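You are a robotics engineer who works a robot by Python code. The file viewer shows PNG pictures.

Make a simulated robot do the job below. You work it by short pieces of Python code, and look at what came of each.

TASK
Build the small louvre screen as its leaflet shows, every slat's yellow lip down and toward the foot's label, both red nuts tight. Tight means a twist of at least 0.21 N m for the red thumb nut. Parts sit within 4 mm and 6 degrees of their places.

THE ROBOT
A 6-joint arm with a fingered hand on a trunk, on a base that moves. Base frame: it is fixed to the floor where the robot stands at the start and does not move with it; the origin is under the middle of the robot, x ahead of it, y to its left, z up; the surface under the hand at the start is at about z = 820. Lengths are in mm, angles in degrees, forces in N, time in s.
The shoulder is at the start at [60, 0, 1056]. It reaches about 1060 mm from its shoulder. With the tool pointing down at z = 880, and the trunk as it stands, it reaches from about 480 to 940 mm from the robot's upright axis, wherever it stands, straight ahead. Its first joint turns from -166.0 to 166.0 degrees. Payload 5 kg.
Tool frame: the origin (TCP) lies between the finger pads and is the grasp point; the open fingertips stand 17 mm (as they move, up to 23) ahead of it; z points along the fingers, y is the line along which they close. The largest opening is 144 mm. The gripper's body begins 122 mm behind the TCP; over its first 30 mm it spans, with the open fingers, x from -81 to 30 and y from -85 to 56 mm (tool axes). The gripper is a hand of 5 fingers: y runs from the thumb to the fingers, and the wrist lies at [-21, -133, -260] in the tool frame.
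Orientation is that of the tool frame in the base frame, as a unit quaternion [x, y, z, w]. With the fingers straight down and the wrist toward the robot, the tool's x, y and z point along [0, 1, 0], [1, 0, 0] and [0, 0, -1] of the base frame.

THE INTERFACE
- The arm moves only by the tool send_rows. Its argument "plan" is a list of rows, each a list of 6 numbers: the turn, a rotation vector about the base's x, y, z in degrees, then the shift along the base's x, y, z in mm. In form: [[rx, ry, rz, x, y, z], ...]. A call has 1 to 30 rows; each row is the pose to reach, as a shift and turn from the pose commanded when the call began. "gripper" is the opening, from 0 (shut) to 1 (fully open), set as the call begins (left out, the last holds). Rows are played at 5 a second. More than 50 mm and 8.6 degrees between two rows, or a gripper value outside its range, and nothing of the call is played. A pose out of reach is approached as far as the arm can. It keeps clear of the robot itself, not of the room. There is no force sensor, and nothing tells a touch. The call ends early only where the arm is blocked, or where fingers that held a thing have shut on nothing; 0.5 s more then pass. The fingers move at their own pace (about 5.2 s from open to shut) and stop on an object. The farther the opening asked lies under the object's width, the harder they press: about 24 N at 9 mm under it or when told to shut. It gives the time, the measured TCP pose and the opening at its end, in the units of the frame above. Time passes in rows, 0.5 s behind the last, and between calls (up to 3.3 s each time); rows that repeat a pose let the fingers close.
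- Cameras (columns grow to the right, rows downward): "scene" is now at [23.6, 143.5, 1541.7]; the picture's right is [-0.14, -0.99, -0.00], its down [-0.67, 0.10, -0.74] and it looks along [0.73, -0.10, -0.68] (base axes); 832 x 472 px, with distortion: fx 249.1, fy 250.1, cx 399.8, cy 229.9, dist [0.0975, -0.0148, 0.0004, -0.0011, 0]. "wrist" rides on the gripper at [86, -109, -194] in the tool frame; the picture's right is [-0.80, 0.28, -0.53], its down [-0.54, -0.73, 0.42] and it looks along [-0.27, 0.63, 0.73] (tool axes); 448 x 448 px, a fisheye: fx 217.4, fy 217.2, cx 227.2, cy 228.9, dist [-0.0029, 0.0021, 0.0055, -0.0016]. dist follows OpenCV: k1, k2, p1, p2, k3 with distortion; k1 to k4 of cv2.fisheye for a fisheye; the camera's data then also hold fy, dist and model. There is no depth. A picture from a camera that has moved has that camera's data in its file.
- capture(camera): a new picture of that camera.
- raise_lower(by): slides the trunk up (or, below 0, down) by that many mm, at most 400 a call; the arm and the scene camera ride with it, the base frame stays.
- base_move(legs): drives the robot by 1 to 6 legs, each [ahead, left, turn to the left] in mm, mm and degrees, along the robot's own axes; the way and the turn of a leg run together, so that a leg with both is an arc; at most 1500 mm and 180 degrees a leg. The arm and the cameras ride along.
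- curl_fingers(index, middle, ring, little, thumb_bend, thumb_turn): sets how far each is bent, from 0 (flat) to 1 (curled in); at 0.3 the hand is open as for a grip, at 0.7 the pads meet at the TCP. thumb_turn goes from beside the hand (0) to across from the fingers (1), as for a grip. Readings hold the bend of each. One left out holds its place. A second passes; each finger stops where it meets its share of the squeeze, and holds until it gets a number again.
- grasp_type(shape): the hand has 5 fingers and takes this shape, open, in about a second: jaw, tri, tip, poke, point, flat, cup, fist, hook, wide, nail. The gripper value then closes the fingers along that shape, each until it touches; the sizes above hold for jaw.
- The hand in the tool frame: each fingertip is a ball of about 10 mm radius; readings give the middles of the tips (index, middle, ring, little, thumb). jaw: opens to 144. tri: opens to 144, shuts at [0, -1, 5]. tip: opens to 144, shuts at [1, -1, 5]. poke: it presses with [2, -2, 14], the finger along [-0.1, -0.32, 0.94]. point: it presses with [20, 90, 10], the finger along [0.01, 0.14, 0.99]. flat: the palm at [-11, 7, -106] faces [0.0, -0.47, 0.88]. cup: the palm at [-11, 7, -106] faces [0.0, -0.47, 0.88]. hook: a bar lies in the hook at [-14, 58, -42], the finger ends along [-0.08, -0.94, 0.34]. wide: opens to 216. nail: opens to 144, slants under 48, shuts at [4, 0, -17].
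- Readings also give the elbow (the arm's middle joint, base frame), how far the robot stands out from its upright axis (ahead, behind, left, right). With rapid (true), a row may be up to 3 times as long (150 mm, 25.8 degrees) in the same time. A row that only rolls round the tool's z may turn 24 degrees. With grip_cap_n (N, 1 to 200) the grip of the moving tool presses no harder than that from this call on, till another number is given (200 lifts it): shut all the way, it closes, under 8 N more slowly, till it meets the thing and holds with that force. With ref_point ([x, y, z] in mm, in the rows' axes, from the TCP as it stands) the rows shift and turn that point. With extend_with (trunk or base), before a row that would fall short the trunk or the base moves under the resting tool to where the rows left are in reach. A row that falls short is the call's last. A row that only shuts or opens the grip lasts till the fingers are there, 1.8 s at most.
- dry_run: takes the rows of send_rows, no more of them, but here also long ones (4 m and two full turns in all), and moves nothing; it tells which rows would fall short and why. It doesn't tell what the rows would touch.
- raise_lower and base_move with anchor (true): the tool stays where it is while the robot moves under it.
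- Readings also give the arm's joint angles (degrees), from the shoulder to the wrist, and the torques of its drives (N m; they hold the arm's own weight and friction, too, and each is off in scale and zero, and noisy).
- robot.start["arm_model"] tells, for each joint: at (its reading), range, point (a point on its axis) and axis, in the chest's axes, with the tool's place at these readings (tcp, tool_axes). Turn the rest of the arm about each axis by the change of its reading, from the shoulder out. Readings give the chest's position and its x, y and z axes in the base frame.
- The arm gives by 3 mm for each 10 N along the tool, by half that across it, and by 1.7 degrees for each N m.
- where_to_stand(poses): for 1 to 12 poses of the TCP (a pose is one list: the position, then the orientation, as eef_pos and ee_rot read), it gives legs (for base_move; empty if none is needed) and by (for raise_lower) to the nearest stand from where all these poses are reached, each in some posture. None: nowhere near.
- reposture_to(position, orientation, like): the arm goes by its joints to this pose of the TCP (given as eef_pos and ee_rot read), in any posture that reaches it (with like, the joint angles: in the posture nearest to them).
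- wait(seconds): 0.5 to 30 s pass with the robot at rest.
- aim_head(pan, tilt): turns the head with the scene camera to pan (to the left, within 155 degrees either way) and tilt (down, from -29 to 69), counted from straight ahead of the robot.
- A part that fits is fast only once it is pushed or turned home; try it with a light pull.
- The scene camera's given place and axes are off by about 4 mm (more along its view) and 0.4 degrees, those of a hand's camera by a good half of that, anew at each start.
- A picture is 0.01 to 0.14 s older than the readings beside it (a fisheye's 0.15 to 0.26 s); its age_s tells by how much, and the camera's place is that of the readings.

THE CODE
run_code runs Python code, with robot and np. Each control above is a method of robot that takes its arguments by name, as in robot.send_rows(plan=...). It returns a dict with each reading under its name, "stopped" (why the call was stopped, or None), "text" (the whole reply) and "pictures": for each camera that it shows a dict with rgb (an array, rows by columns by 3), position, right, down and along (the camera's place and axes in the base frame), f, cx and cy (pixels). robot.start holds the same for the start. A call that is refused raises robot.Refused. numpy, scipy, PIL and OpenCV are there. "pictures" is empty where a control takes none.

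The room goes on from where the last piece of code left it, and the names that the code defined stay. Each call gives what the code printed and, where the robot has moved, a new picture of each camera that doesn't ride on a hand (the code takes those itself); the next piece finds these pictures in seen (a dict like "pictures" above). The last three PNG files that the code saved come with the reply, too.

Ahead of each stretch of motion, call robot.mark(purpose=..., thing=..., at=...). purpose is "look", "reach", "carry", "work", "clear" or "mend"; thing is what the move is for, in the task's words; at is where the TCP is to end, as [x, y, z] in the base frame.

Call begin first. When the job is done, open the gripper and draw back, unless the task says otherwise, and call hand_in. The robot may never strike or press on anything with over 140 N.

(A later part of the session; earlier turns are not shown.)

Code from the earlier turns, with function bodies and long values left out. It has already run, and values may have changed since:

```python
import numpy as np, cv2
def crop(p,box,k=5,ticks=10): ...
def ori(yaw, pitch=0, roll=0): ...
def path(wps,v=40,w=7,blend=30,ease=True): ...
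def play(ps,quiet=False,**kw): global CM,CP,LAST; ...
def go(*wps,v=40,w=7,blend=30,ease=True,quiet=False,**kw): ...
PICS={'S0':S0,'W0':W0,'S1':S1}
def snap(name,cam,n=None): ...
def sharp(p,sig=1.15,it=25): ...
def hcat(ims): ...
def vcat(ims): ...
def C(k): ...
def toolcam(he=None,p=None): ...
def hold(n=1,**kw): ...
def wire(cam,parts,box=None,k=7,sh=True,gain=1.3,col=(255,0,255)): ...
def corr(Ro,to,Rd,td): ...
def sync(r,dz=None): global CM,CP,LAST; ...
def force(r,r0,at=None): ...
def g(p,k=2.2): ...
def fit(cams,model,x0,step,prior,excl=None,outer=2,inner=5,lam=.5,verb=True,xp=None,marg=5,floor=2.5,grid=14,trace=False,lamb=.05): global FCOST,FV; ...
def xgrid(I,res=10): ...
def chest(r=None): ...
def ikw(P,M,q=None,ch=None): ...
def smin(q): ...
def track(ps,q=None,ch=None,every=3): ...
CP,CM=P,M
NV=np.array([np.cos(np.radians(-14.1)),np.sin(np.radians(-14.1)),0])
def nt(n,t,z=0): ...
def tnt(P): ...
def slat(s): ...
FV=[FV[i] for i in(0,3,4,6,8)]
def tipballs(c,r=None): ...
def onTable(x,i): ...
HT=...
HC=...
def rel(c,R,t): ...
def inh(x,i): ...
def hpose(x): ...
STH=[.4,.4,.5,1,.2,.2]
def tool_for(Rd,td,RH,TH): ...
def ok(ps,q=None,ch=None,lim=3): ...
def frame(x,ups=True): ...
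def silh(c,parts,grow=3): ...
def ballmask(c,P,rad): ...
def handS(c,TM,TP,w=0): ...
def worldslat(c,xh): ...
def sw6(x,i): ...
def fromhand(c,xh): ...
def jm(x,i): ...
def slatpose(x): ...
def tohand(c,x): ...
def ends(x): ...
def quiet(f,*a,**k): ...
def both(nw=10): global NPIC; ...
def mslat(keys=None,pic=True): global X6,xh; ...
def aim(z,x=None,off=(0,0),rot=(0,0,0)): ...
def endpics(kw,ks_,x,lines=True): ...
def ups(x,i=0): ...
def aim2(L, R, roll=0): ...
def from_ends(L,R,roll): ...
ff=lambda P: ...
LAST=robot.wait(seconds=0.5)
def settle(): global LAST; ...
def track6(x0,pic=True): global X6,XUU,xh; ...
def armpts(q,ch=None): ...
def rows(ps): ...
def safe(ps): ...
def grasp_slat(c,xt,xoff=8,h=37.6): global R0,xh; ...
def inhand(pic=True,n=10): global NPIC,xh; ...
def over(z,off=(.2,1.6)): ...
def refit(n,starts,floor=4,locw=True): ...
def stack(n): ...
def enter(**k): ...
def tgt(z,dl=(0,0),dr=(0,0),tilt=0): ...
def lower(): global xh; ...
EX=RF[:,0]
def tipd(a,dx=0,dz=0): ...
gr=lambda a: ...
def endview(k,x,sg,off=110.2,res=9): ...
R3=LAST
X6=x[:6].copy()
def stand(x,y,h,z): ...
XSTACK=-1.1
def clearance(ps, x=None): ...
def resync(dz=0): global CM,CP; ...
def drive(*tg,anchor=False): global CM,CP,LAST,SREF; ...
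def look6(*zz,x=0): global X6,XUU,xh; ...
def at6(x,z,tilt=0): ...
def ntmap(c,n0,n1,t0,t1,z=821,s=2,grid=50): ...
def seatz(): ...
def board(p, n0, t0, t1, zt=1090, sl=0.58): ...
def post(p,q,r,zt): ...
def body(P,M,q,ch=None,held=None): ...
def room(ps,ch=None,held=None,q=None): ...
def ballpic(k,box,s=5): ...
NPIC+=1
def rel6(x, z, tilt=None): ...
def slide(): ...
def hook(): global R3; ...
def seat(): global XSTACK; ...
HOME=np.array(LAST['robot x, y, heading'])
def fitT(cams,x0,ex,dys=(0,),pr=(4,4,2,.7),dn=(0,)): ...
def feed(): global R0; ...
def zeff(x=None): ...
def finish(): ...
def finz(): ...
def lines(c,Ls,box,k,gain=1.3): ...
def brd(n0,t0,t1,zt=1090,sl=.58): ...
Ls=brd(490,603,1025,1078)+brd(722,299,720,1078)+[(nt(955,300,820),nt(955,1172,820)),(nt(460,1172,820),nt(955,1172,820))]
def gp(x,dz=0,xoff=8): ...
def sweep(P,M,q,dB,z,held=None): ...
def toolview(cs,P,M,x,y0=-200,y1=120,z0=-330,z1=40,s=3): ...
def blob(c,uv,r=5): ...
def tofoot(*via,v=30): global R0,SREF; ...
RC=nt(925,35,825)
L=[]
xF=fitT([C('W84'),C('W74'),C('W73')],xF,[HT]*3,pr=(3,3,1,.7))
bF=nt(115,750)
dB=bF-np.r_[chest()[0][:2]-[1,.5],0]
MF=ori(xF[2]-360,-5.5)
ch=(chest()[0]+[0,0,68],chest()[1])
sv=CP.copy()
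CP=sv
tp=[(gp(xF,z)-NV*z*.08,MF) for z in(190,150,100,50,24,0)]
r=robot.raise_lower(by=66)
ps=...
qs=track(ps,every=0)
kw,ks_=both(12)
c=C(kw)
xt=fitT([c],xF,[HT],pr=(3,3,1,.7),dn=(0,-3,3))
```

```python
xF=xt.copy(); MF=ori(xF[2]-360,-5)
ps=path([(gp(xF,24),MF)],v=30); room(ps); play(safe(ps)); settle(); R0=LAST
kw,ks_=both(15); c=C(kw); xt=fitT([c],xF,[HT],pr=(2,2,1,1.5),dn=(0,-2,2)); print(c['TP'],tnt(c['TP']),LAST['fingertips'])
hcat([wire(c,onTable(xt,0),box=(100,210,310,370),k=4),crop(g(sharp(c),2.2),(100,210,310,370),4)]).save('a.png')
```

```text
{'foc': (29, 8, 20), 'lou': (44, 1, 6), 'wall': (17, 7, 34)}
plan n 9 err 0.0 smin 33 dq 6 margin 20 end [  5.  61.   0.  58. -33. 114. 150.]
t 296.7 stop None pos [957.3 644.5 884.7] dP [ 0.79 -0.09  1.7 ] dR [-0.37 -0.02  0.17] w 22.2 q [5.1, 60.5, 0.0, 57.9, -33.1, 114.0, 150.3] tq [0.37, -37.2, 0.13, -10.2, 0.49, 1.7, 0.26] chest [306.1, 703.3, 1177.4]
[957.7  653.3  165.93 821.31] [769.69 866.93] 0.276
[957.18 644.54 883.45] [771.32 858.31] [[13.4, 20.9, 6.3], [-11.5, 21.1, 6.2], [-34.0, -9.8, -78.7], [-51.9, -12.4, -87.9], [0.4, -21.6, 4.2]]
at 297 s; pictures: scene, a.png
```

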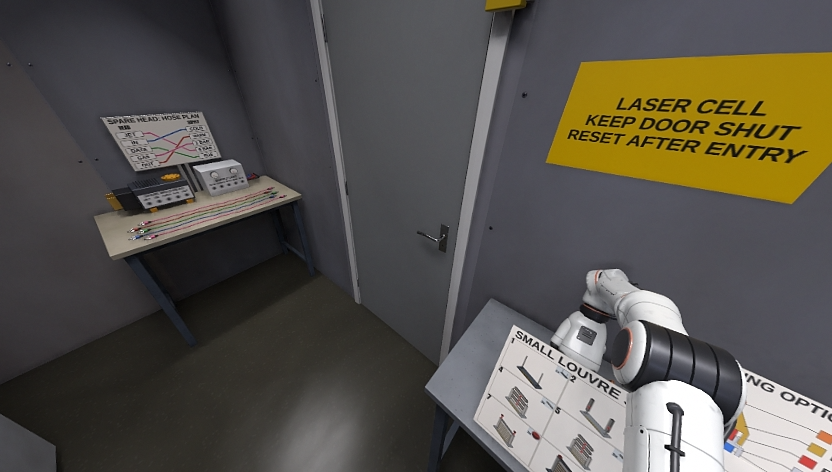

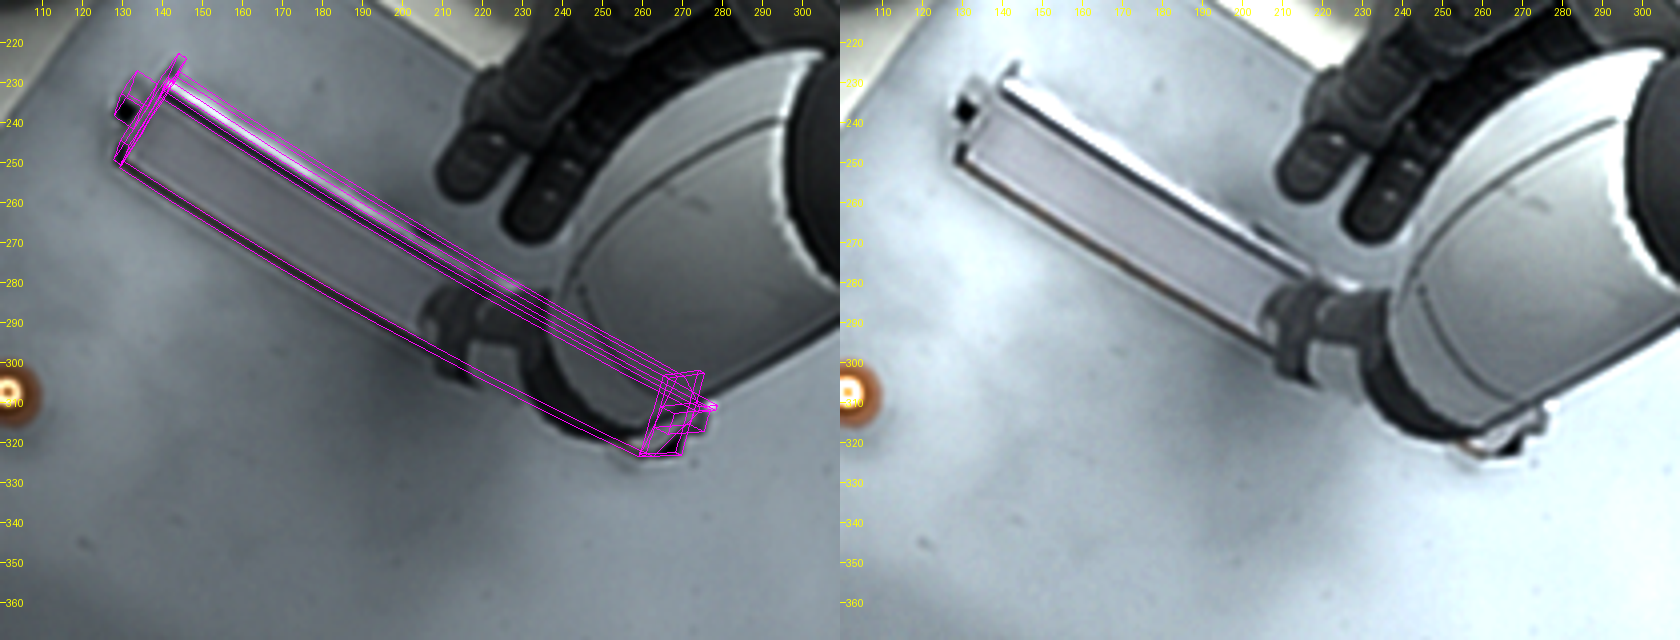

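```python
Pd=gp(xt,.2)-NV*.8; P1,M1=corr(c['TM'],c['TP'],ori(xt[2]-360,-4),Pd); room([(P1,M1)])
r=go((P1+[0,0,12],M1),(P1,M1),v=8,blend=3); print(force(r,R0)); R0=r
r=hold(1,gripper=0.0); print(r['fingertips'],force(r,R0)); xh=np.array([-8,-2,17,3,0,1.])
robot.mark(purpose='carry',thing='slat',at=[790,-176,1016])
go((CP+nt(-2,0,25),None),v=8); settle(); print(LAST['fingertips'])
def inhand2(starts):
    global xh,NPIC
    NPIC+=1; w=snap('W%d'%NPIC,'wrist',12); tc=toolcam(p=w); best=None
    for x0 in starts:
        x,sd=fit([tc],inh,np.array(x0,float),STH,[3,3,1,6,1,5],excl=[HC],verb=False,floor=4,outer=3); cc=np.mean(np.log(1+((FV[0].Y-FV[0].syn)**2).mean(1)/16)); print(x,round(cc,3))
        if best is None or cc<best[0]: best=(cc,x)
    xh=best[1]; wire(tc,inh(xh,0),box=(100,195,315,345),k=6,gain=1.8).save('a.png')
inhand2([(-8,0,17.5,-3,0,0),(-8,-1.5,17,3,0,1),(-8,-3,17,8,0,1)])
```

```text
{'foc': (28, 0, 20), 'lou': (99, 0, 16), 'wall': (14, 0, 34)}
t 298.5 stop None pos [953.5 645.1 860.2] dP [-0.21 -0.83  1.44] dR [ 0.03  0.11 -0.06] w 22.2 q [5.3, 63.5, 0.0, 56.3, -32.4, 114.0, 150.2] tq [0.55, -37.61, 0.34, -9.93, 0.51, 1.8, 0.17] chest [306.1, 703.3, 1177.4]
[ 0.16 -0.39  1.16]
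t 300.0 stop None pos [953.2 645.2 860.6] dP [-0.51 -0.73  1.84] dR [ 0.12  0.18 -0.05] w 0.0 q [5.4, 63.5, 0.0, 56.2, -32.4, 114.1, 150.1] tq [0.48, -36.72, 0.14, -10.31, 0.23, 1.54, 0.2] chest [305.9, 703.3, 1177.4]
[[13.2, 6.7, 6.3], [-12.5, 8.2, 6.0], [-34.5, -9.0, -84.2], [-51.3, -11.2, -92.5], [0.5, -12.1, 5.0]] [-0.51  0.91  0.63]
t 301.5 stop None pos [952.4 646.8 883.3] dP [ 0.63  0.38 -0.46] dR [ 0.17 -0.07  0.04] w 0.0 q [5.3, 60.9, 0.0, 57.5, -33.4, 115.9, 149.2] tq [0.57, -37.86, -0.11, -11.01, 0.34, 1.98, 0.15] chest [306.1, 703.3, 1177.4]
[[12.5, 6.4, 5.5], [-11.6, 6.9, 5.7], [-35.8, -6.5, -92.4], [-52.3, -7.9, -99.5], [0.0, -10.7, 4.9]]
[-8.56 -0.75 17.24  5.15  0.97 -0.97] 0.671
[-8.51 -0.76 17.21  5.13  0.92 -0.95] 0.682
[-8.26 -0.11 18.62  6.08  0.14 -0.52] 0.687
at 302 s; pictures: scene, a.png
```

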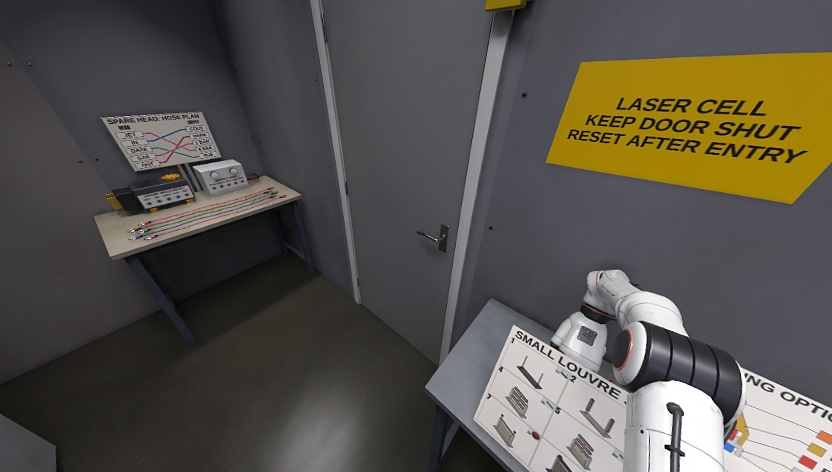

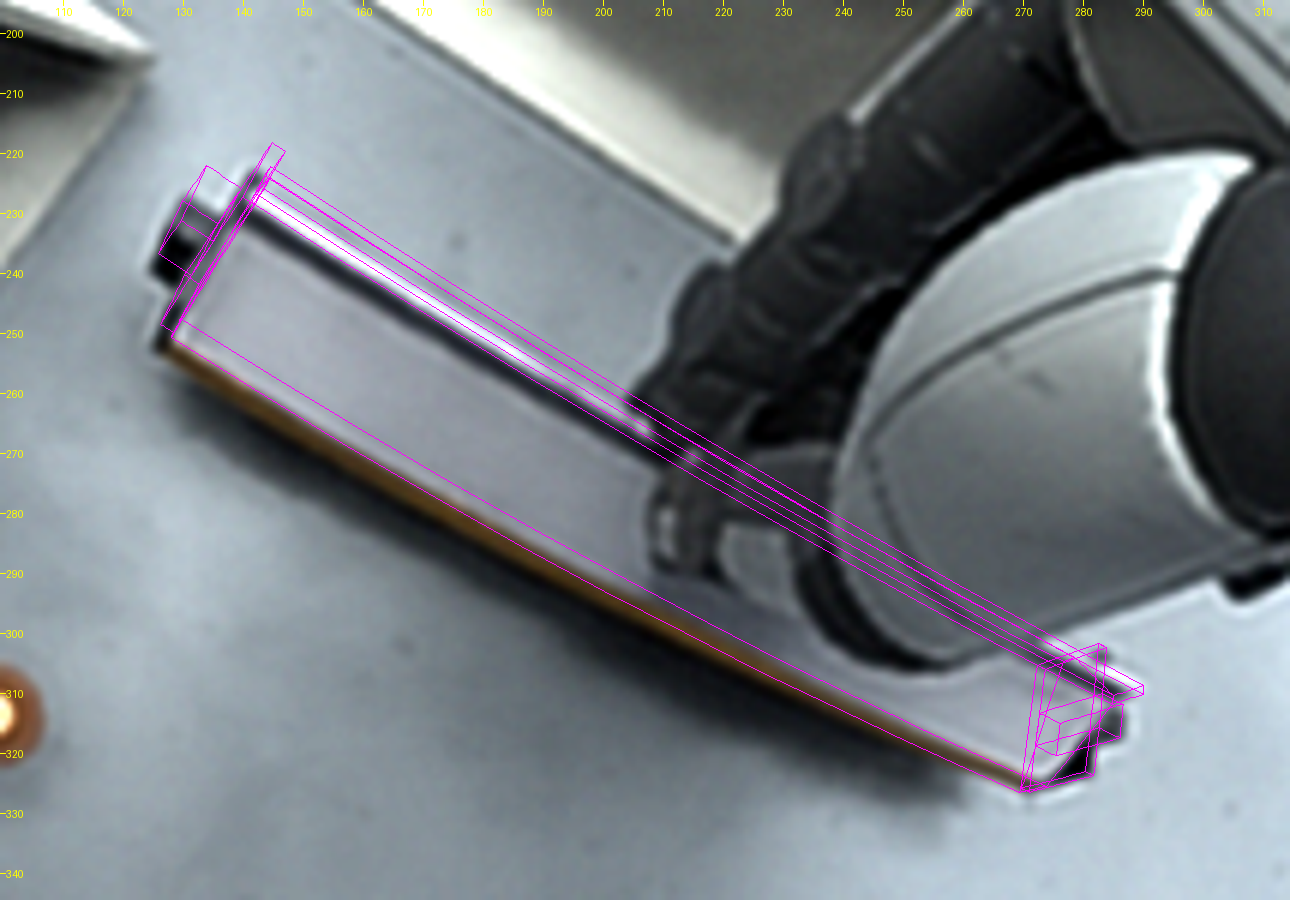

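```python
inhand2([(-8,-2.5,17.5,3,0,-3),(-8,-3,17.5,6,0,-2.5),(-8,-2,18,0,0,-3),(-8,-3,17,6,0,-3.7)])
```

```text
[-8.19 -2.3  19.32  4.31 -0.38 -1.75] 0.238
[-8.19 -2.3  19.34  4.39 -0.37 -1.77] 0.238
[-8.16 -2.29 19.34  4.32 -0.4  -1.75] 0.238
[-8.1  -2.21 19.52  4.37 -0.54 -1.69] 0.236
at 302 s; pictures: a.png
```

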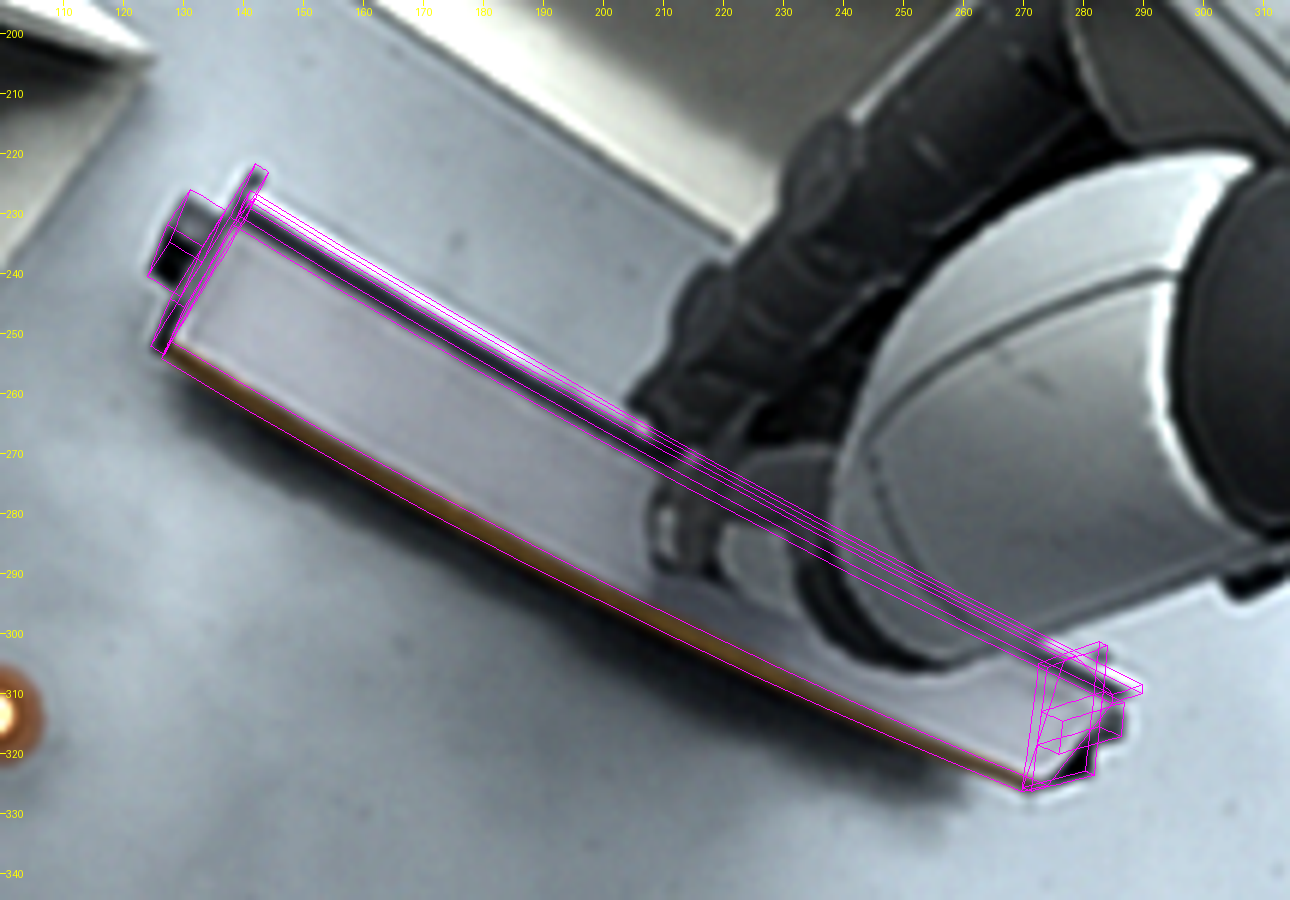

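```python
dB=np.r_[HOME[:2]-LAST['robot x, y, heading'][:2],0]
ps=path([(nt(757,862,1100),ori(xt[2]-360,-6))],v=30); qs=track(ps,every=0); room(ps,held=xh)
assert sweep(*ps[-1],qs[-1],dB,1177,xh)>25
play(safe(ps)); drive(HOME); settle(); resync(); inhand2([xh])
assert abs(xh[2]-19)<2
tofoot(([610,-130,1090],ori(-130,-2)),([640,-140,1095],ori(-60,3)),v=36)
```

```text
{'foc': (22, 1, 41), 'lou': (37, 5, 6), 'wall': (18, 0, 34)}
drive {'foc': 71, 'lou': 49, 'wall': 36, 'upL': 51, 'upR': 99}
plan n 9 err 0.0 smin 34 dq 5 margin 19 end [  5.  45.   0.  55. -52. 145. 132.]
t 304.4 stop None pos [ 944.8  650.9 1101.9] dP [ 0.61 -0.71  1.9 ] dR [-0.01  0.44 -0.18] w 0.0 q [4.6, 45.3, 0.0, 53.5, -53.7, 146.5, 131.2] tq [-0.15, -36.28, 0.2, -11.87, 0.32, 1.5, 0.24] chest [306.0, 703.3, 1177.4]
base [43.3, -98.3, 0.4]
t 309.0 stop None pos [ 683.1 -144.3 1101.2] dP [0. 0. 0.] dR [0. 0. 0.] w 0.0 q [4.7, 45.0, 0.0, 53.9, -52.9, 145.5, 131.8] tq [-0.13, -36.81, -0.09, -11.76, 0.41, 1.3, 0.29] chest [42.4, -96.1, 1176.9]
[-7.81 -2.67 18.24  3.27 -0.16 -1.17] 0.534
[79, 95, 94, 94, 96, 99, 105, 112, 116, 121, 121, 109, 97, 87, 78, 71, 67, 65, 65, 59, 47, 35, 24, 17, 14, 15, 15, 13, 6]
{'wall': (69, 27, 6), 'upL': (91, 28, 0), 'upR': (96, 28, 12)}
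plan n 29 err 0.0 smin 34 dq 21 margin 19 end [  9.  22.   0.  98.  -1.  23. -12.]
t 315.7 stop None pos [ 791.2 -178.6 1063.8] dP [ 0.59 -0.11 -0.58] dR [-0.15  0.04  0.02] w 0.0 q [9.3, 22.3, 0.0, 97.8, -1.7, 22.7, -11.4] tq [-0.02, -30.28, 0.26, -14.97, 0.43, -1.9, 0.3] chest [42.0, -96.3, 1176.9]
98 [-0.15  8.73  5.98] [-0.7  -7.12  5.83] roll -2.4 ups [-0.2   0.24  0.44  0.75  0.89 -2.05] cost 2480 dv [ 0.39 -0.82 -1.13 -0.02 -0.03 -0.07]
xh [-6.43 -3.08 18.47  5.63  0.02  2.72]
[ 0.47 -0.32 -0.26  0.1  -0.03 -0.1 ]
at 316 s; pictures: scene, a.png, b.png
```

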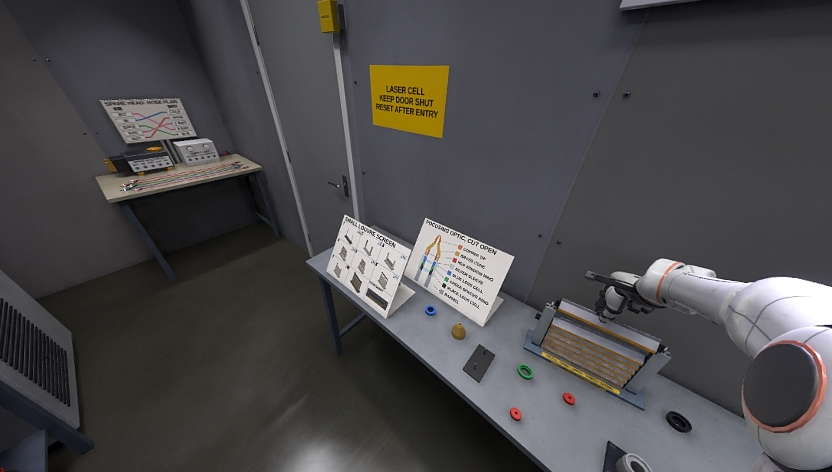

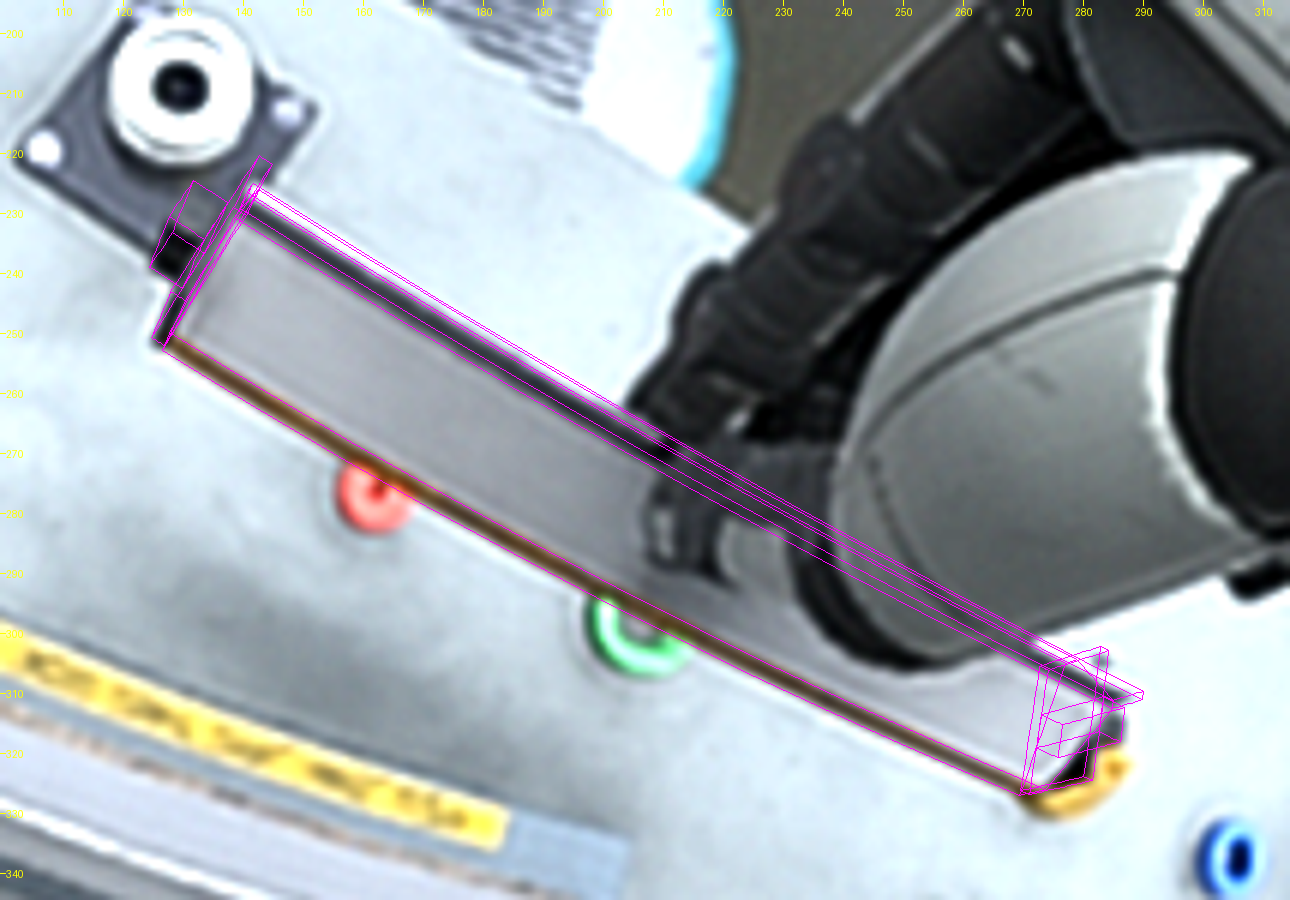

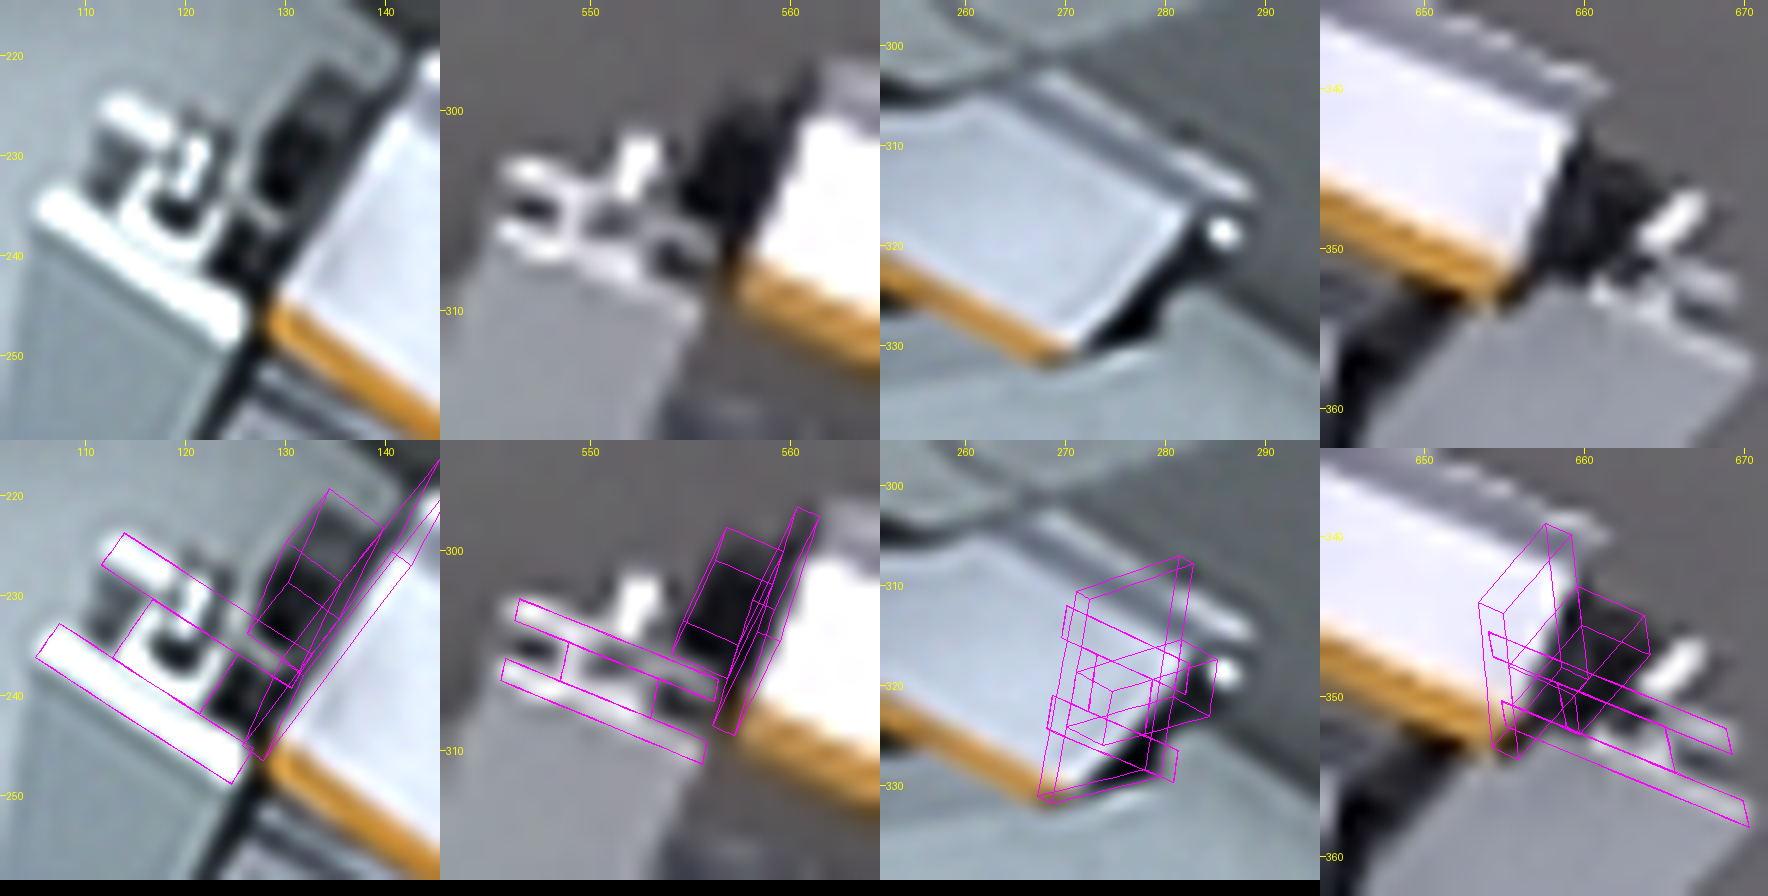

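```python
print('in',feed())
```

```text
t 317.7 stop None pos [ 788.  -178.4 1062.8] dP [-1.6   0.61 -1.21] dR [0.02 0.1  0.15] w 0.0 q [10.6, 21.5, 0.0, 100.1, 13.6, 19.3, -28.1] tq [0.31, -30.87, -0.3, -15.35, 0.66, -1.65, 0.2] chest [41.9, -96.3, 1176.9]
99 [ 1.17 -0.3   6.2 ] [1.13 3.24 3.41] roll -0.7 ups [-0.2   0.22  0.76  0.74  0.72 -2.49] cost 2384 dv [ 0.45 -1.16 -1.74  0.11  0.12  0.05]
xh [-7.37 -3.08 18.71  6.2   0.39  1.97]
in False
at 318 s; pictures: scene, b.png
```

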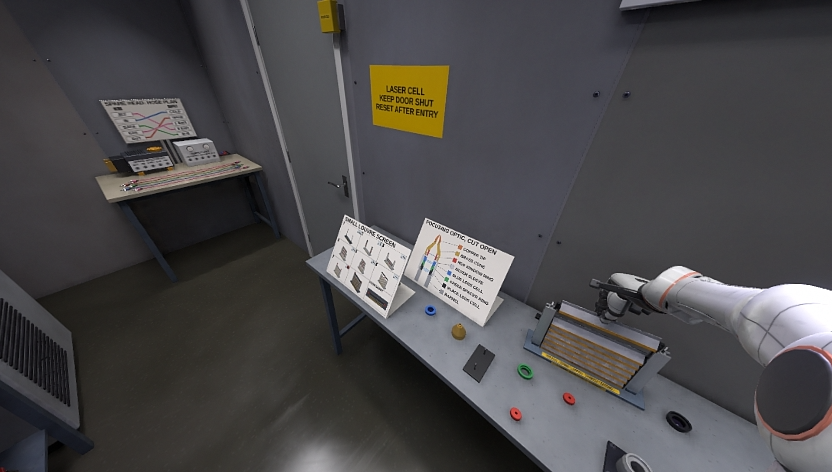

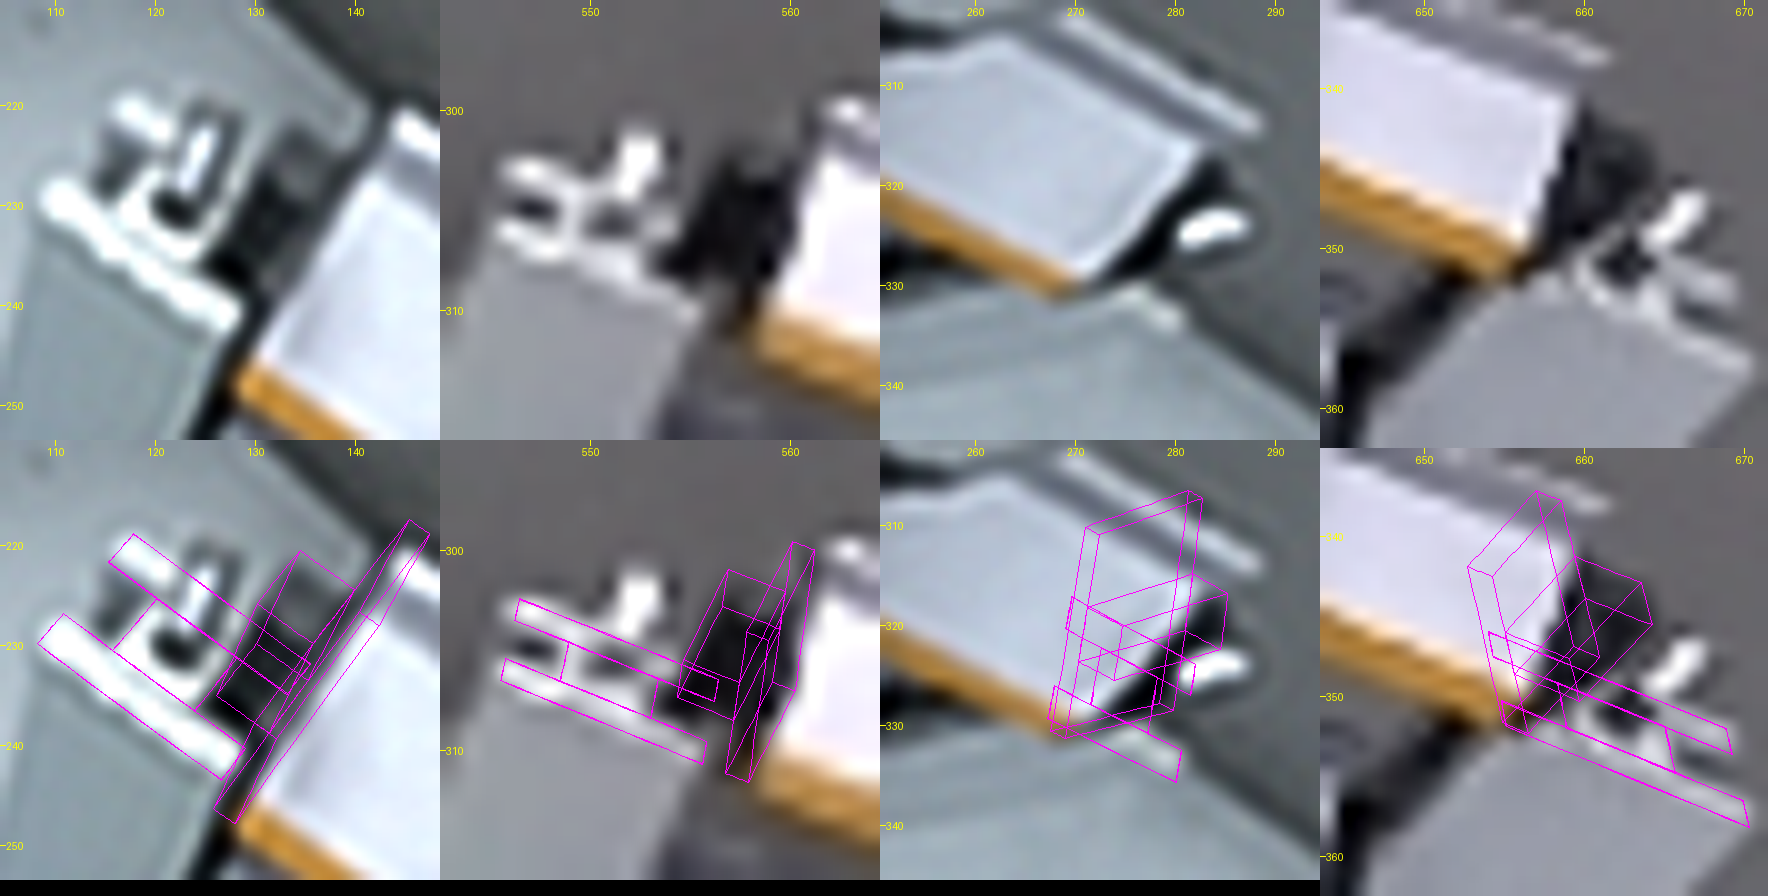

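```python
play([tgt(z,dl=(0,-.3)) for z in(5,4,2,0,-2.5)]); settle(); print(force(LAST,R0)); track6(from_ends((.2,1.3,-2.5),(.2,1.6,-2.5),0)); print(zeff())
```

```text
t 319.4 stop None pos [ 789.5 -179.4 1057. ] dP [-0.18 -1.66  0.38] dR [-0.32 -0.05 -0.03] w 0.0 q [9.9, 21.7, 0.0, 101.3, 10.7, 16.2, -23.4] tq [0.0, -30.88, 0.15, -14.55, 0.43, -1.95, 0.24] chest [42.0, -96.3, 1176.9]
[-0.69  0.59  0.27]
100 [ 0.77  1.27 -4.08] [ 0.73  4.51 -0.87] roll 0.6 ups [-0.24  0.09  0.72  0.64  0.4  -2.09] cost 2471 dv [ 1.4  -0.48 -1.8   0.08  0.08 -0.12]
xh [-7.31 -3.21 18.86  5.73 -0.11  1.06]
[-4.45  0.21]
at 320 s; pictures: scene, b.png
```

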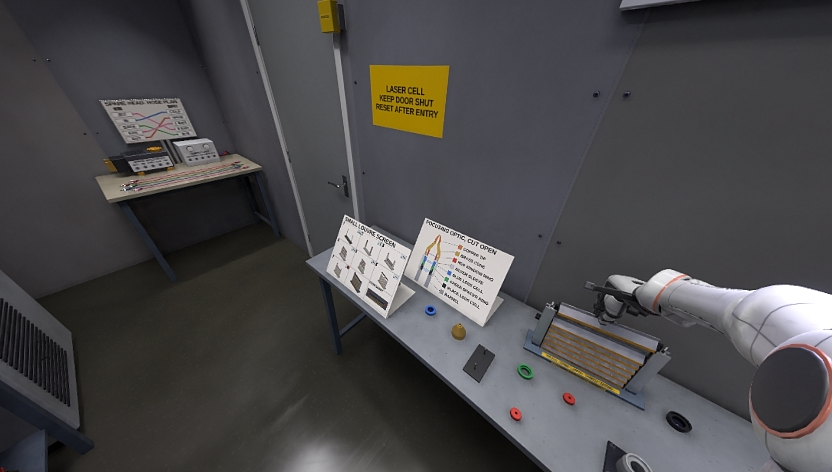

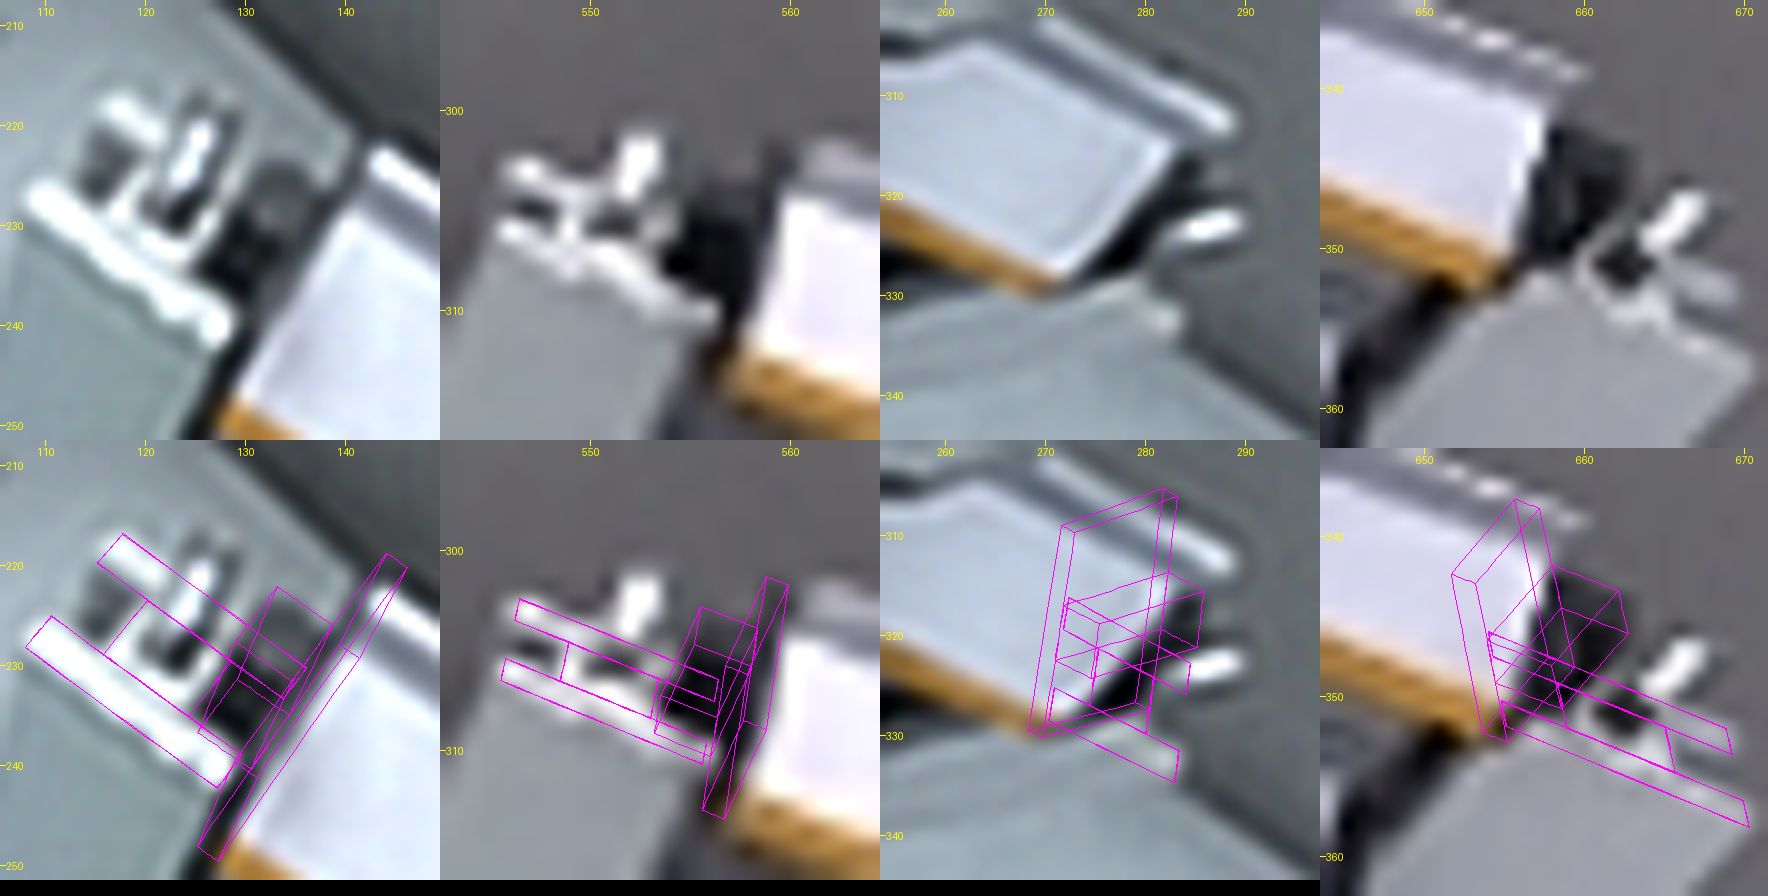

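```python
play([aim2((.3,1.5,-3.3),(.3,3,.5),0),aim2((.1,1.6,-3.3),(.1,1.3,0),0),aim2((.1,1.6,-4.3),(.1,1.3,-2.5),0),aim2((.1,1.6,-6),(.1,1.5,-5),0)]); settle(); print(force(LAST,R0)); track6(from_ends((.2,1.3,-6),(.2,2,-4),0)); print(zeff())
```

```text
t 321.2 stop None pos [ 790.  -177.1 1052.6] dP [ 1.06  0.31 -1.08] dR [ 0.04  0.1  -0.11] w 0.0 q [9.8, 22.0, 0.0, 101.0, 8.9, 16.8, -20.7] tq [0.31, -30.49, -0.3, -14.61, 0.38, -1.82, 0.24] chest [42.0, -96.3, 1176.9]
[-0.68  0.65  0.45]
101 [ 0.34  1.24 -4.29] [ 0.33  2.09 -5.99] roll 0.1 ups [-0.29  0.05  0.57  0.81  0.36 -1.55] cost 2450 dv [ 0.78 -0.68 -1.63  0.07  0.16 -0.15]
xh [-8.28 -3.11 18.47  5.43  0.62  0.75]
[-4.69 -5.88]
at 322 s; pictures: scene, b.png
```

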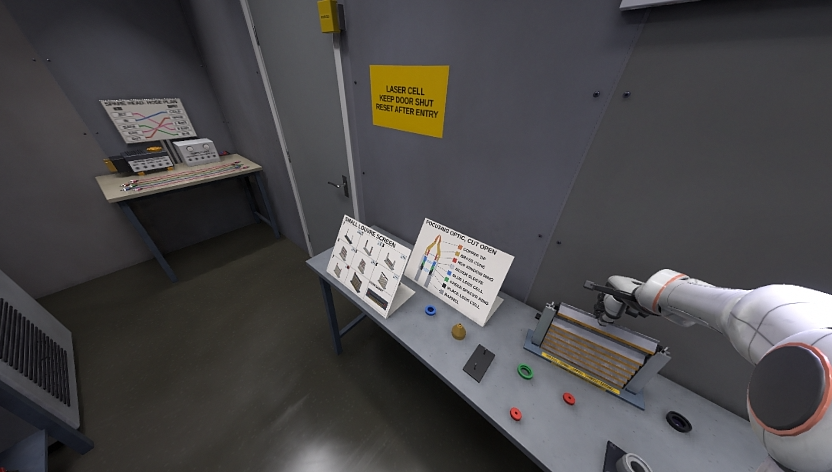

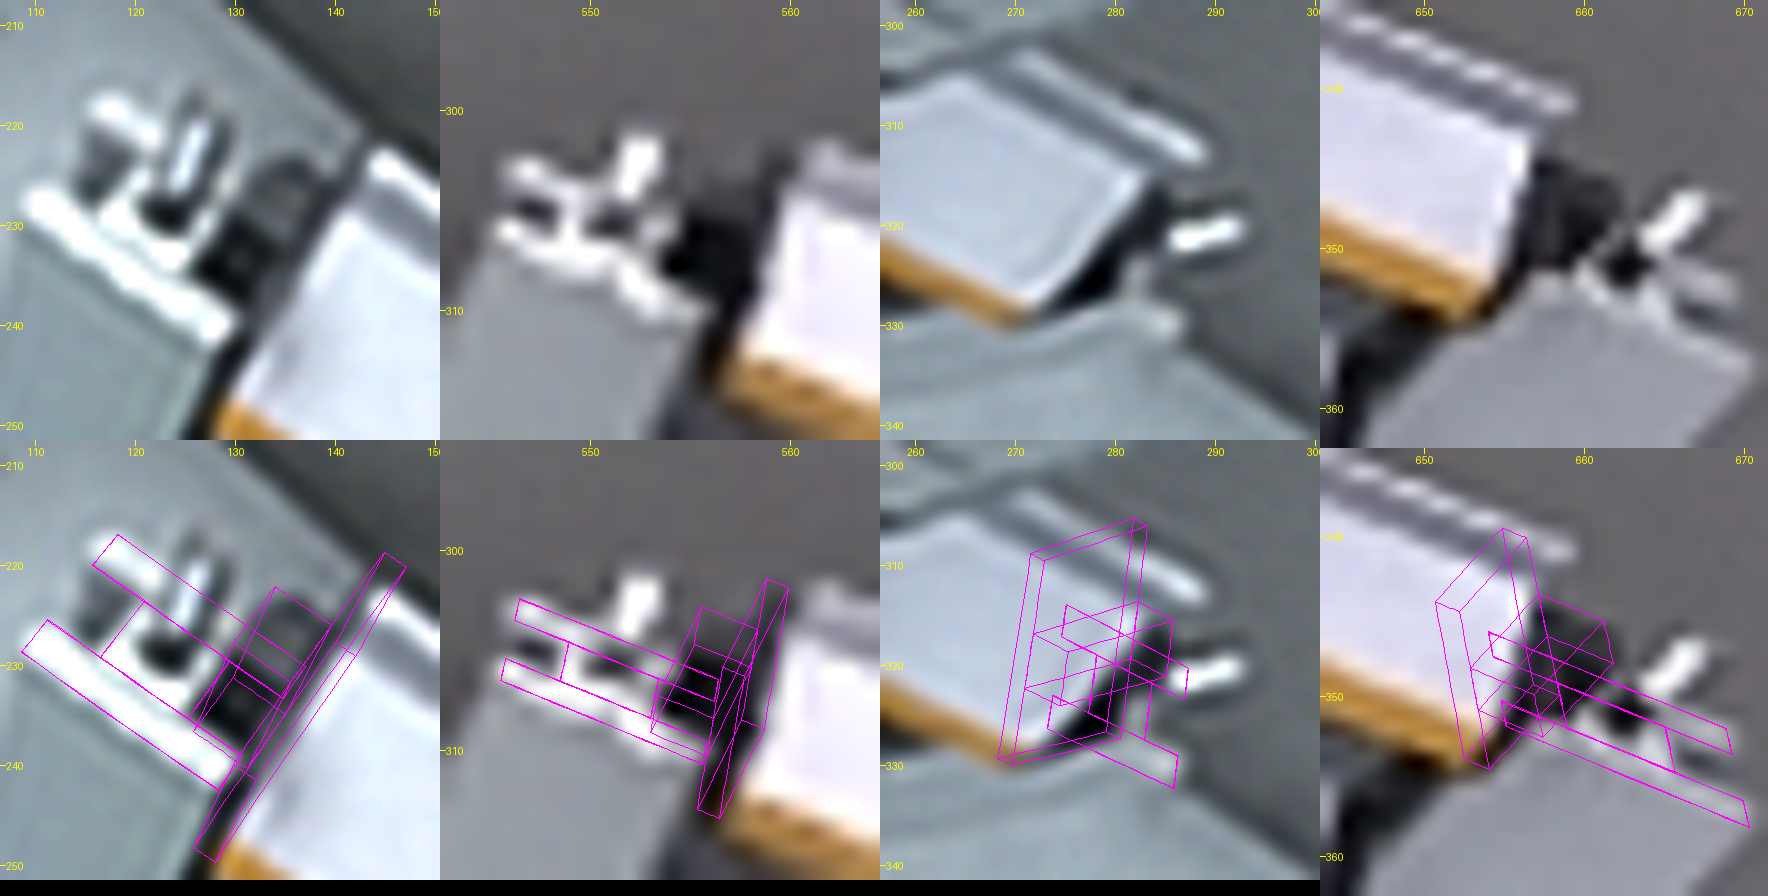

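```python
finish()
```

```text
t 323.4 stop None pos [ 788.7 -177.6 1033.6] dP [-0.28 -0.6  -0.54] dR [-0.03 -0.07 -0.28] w 0.0 q [9.7, 23.5, 0.0, 102.0, 11.6, 14.1, -21.9] tq [-0.37, -30.91, 0.23, -13.81, 0.36, -1.66, 0.18] chest [42.1, -96.3, 1176.9]
[ 1.73  0.34 -0.14]
102 [ -0.68   1.82 -22.81] [ -0.72   1.59 -26.89] roll 0.5 ups [-0.39  0.06  0.85  0.63  0.46 -0.97] cost 2663 dv [ 0.9  -0.77 -1.22  0.14  0.12 -0.06]
xh [-7.77 -2.76 19.42  5.15  1.    0.99]
zeff-fin [ 1.2  -2.97]
d 0.48262750400939325 dx 0.6245967957966272
t 325.2 stop None pos [ 788.2 -175.1 1032.2] dP [-1.04 -0.71 -0.23] dR [-0.08 -0.1  -0.15] w 0.0 q [9.3, 23.4, 0.0, 102.1, 7.9, 13.7, -18.4] tq [-1.14, -29.87, 0.08, -12.81, 0.56, -1.15, 0.19] chest [42.2, -96.5, 1176.9]
[-0.62 -0.21  2.3 ]
103 [ -1.     2.5  -26.46] [ -1.01   1.38 -24.91] roll 0.4 ups [-0.47  0.11  0.93  0.59  0.11 -1.11] cost 2795 dv [ 0.31 -1.88  0.37  0.05  0.04 -0.06]
103 [ -1.02   2.47 -26.43] [ -1.02   1.38 -24.94] roll 0.3 ups [-0.52  0.1   1.    0.57  0.1  -0.83] cost 2807 dv [ 0.31 -1.88  0.37  0.05  0.04 -0.06]
xh [-8.   -2.35 20.05  5.32  0.31  1.31]
zeff-fin [-1.97 -1.08]
passed False
at 326 s; pictures: scene
```

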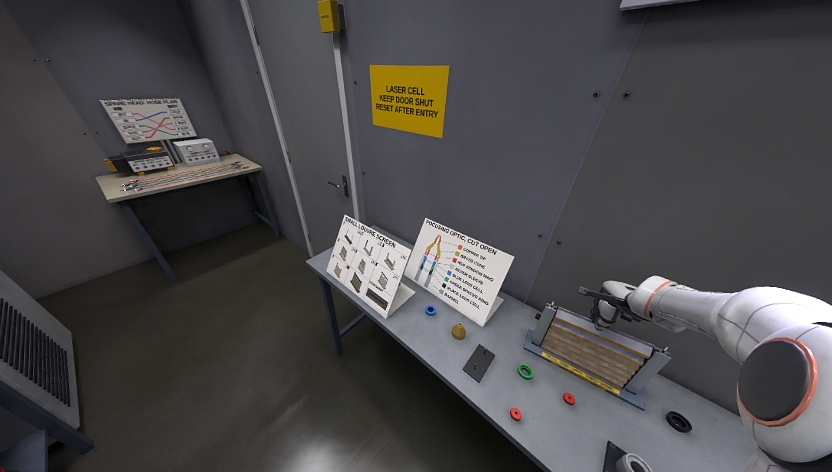

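```python
P0=CP.copy(); zf=finz()
play([(P0+EX*.7+[0,0,-1],CM),(P0+EX*1+[0,0,-3],CM)]); settle(); print(force(LAST,R3))
look6((zf-5,zf-4),(zf-8,zf),x=XSTACK); print('zeff-fin',zeff()-zf)
if zeff().max()<zf-2.2:
    CP0=CP.copy(); zs=seatz(); d=zs-zeff().mean()-.8
    play([(CP0+[0,0,d*f],CM) for f in(.25,.55,.82,1)]); settle(); print('seat force',force(LAST,R3))
    look6((zs,zs),x=XSTACK); print('zeff-seat',zeff()-zs)
    hcat([wire(C('W%d'%NPIC),sw6(X6,0)[1:],box=(90,190,310,360),k=4),wire(C('S%d'%NPIC),sw6(X6,0)[1:],k=6)]).save('a.png')
```

```text
t 326.4 stop None pos [ 789.4 -175.6 1029.4] dP [ 0.26 -0.22 -0.03] dR [-0.01 -0.03  0.01] w 0.0 q [9.4, 23.7, 0.0, 102.1, 9.3, 13.5, -19.7] tq [1.08, -30.21, 0.01, -13.0, 0.29, -1.6, -0.04] chest [42.1, -96.2, 1176.9]
[-0.09  2.06  2.02]
104 [ -0.92   1.8  -26.88] [ -0.94   1.95 -30.39] roll 1.0 ups [-0.23  0.    0.23  0.62  0.09 -0.01] cost 2791 dv [ 0.59 -1.46 -0.97  0.12  0.09 -0.13]
104 [ -0.9    2.02 -27.39] [ -0.92   1.85 -30.36] roll 0.8 ups [-0.23  0.01  0.25  0.63  0.08 -0.21] cost 2750 dv [ 0.59 -1.46 -0.97  0.12  0.09 -0.13]
xh [-8.72 -2.61 19.23  4.81  1.3   1.18]
zeff-fin [-3.24 -6.34]
t 328.1 stop None pos [ 789.  -175.2 1019. ] dP [-0.14  0.18  0.59] dR [-0.09  0.06  0.01] w 0.0 q [9.3, 24.6, 0.0, 102.5, 10.8, 12.0, -20.6] tq [1.23, -29.8, -0.25, -12.21, 0.02, -1.49, -0.06] chest [42.2, -96.1, 1176.8]
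seat force [-0.37  2.96  2.73]
105 [ -0.63   1.31 -39.33] [ -0.63   1.71 -38.92] roll -0.1 ups [-0.21 -0.11  0.16  0.64  0.35  0.21] cost 3116 dv [ 0.84 -0.84 -0.72  0.02 -0.01  0.01]
xh [-9.02 -3.13 18.94  5.71  0.66  0.98]
zeff-seat [-0.67  0.05]
at 329 s; pictures: scene, a.png
```

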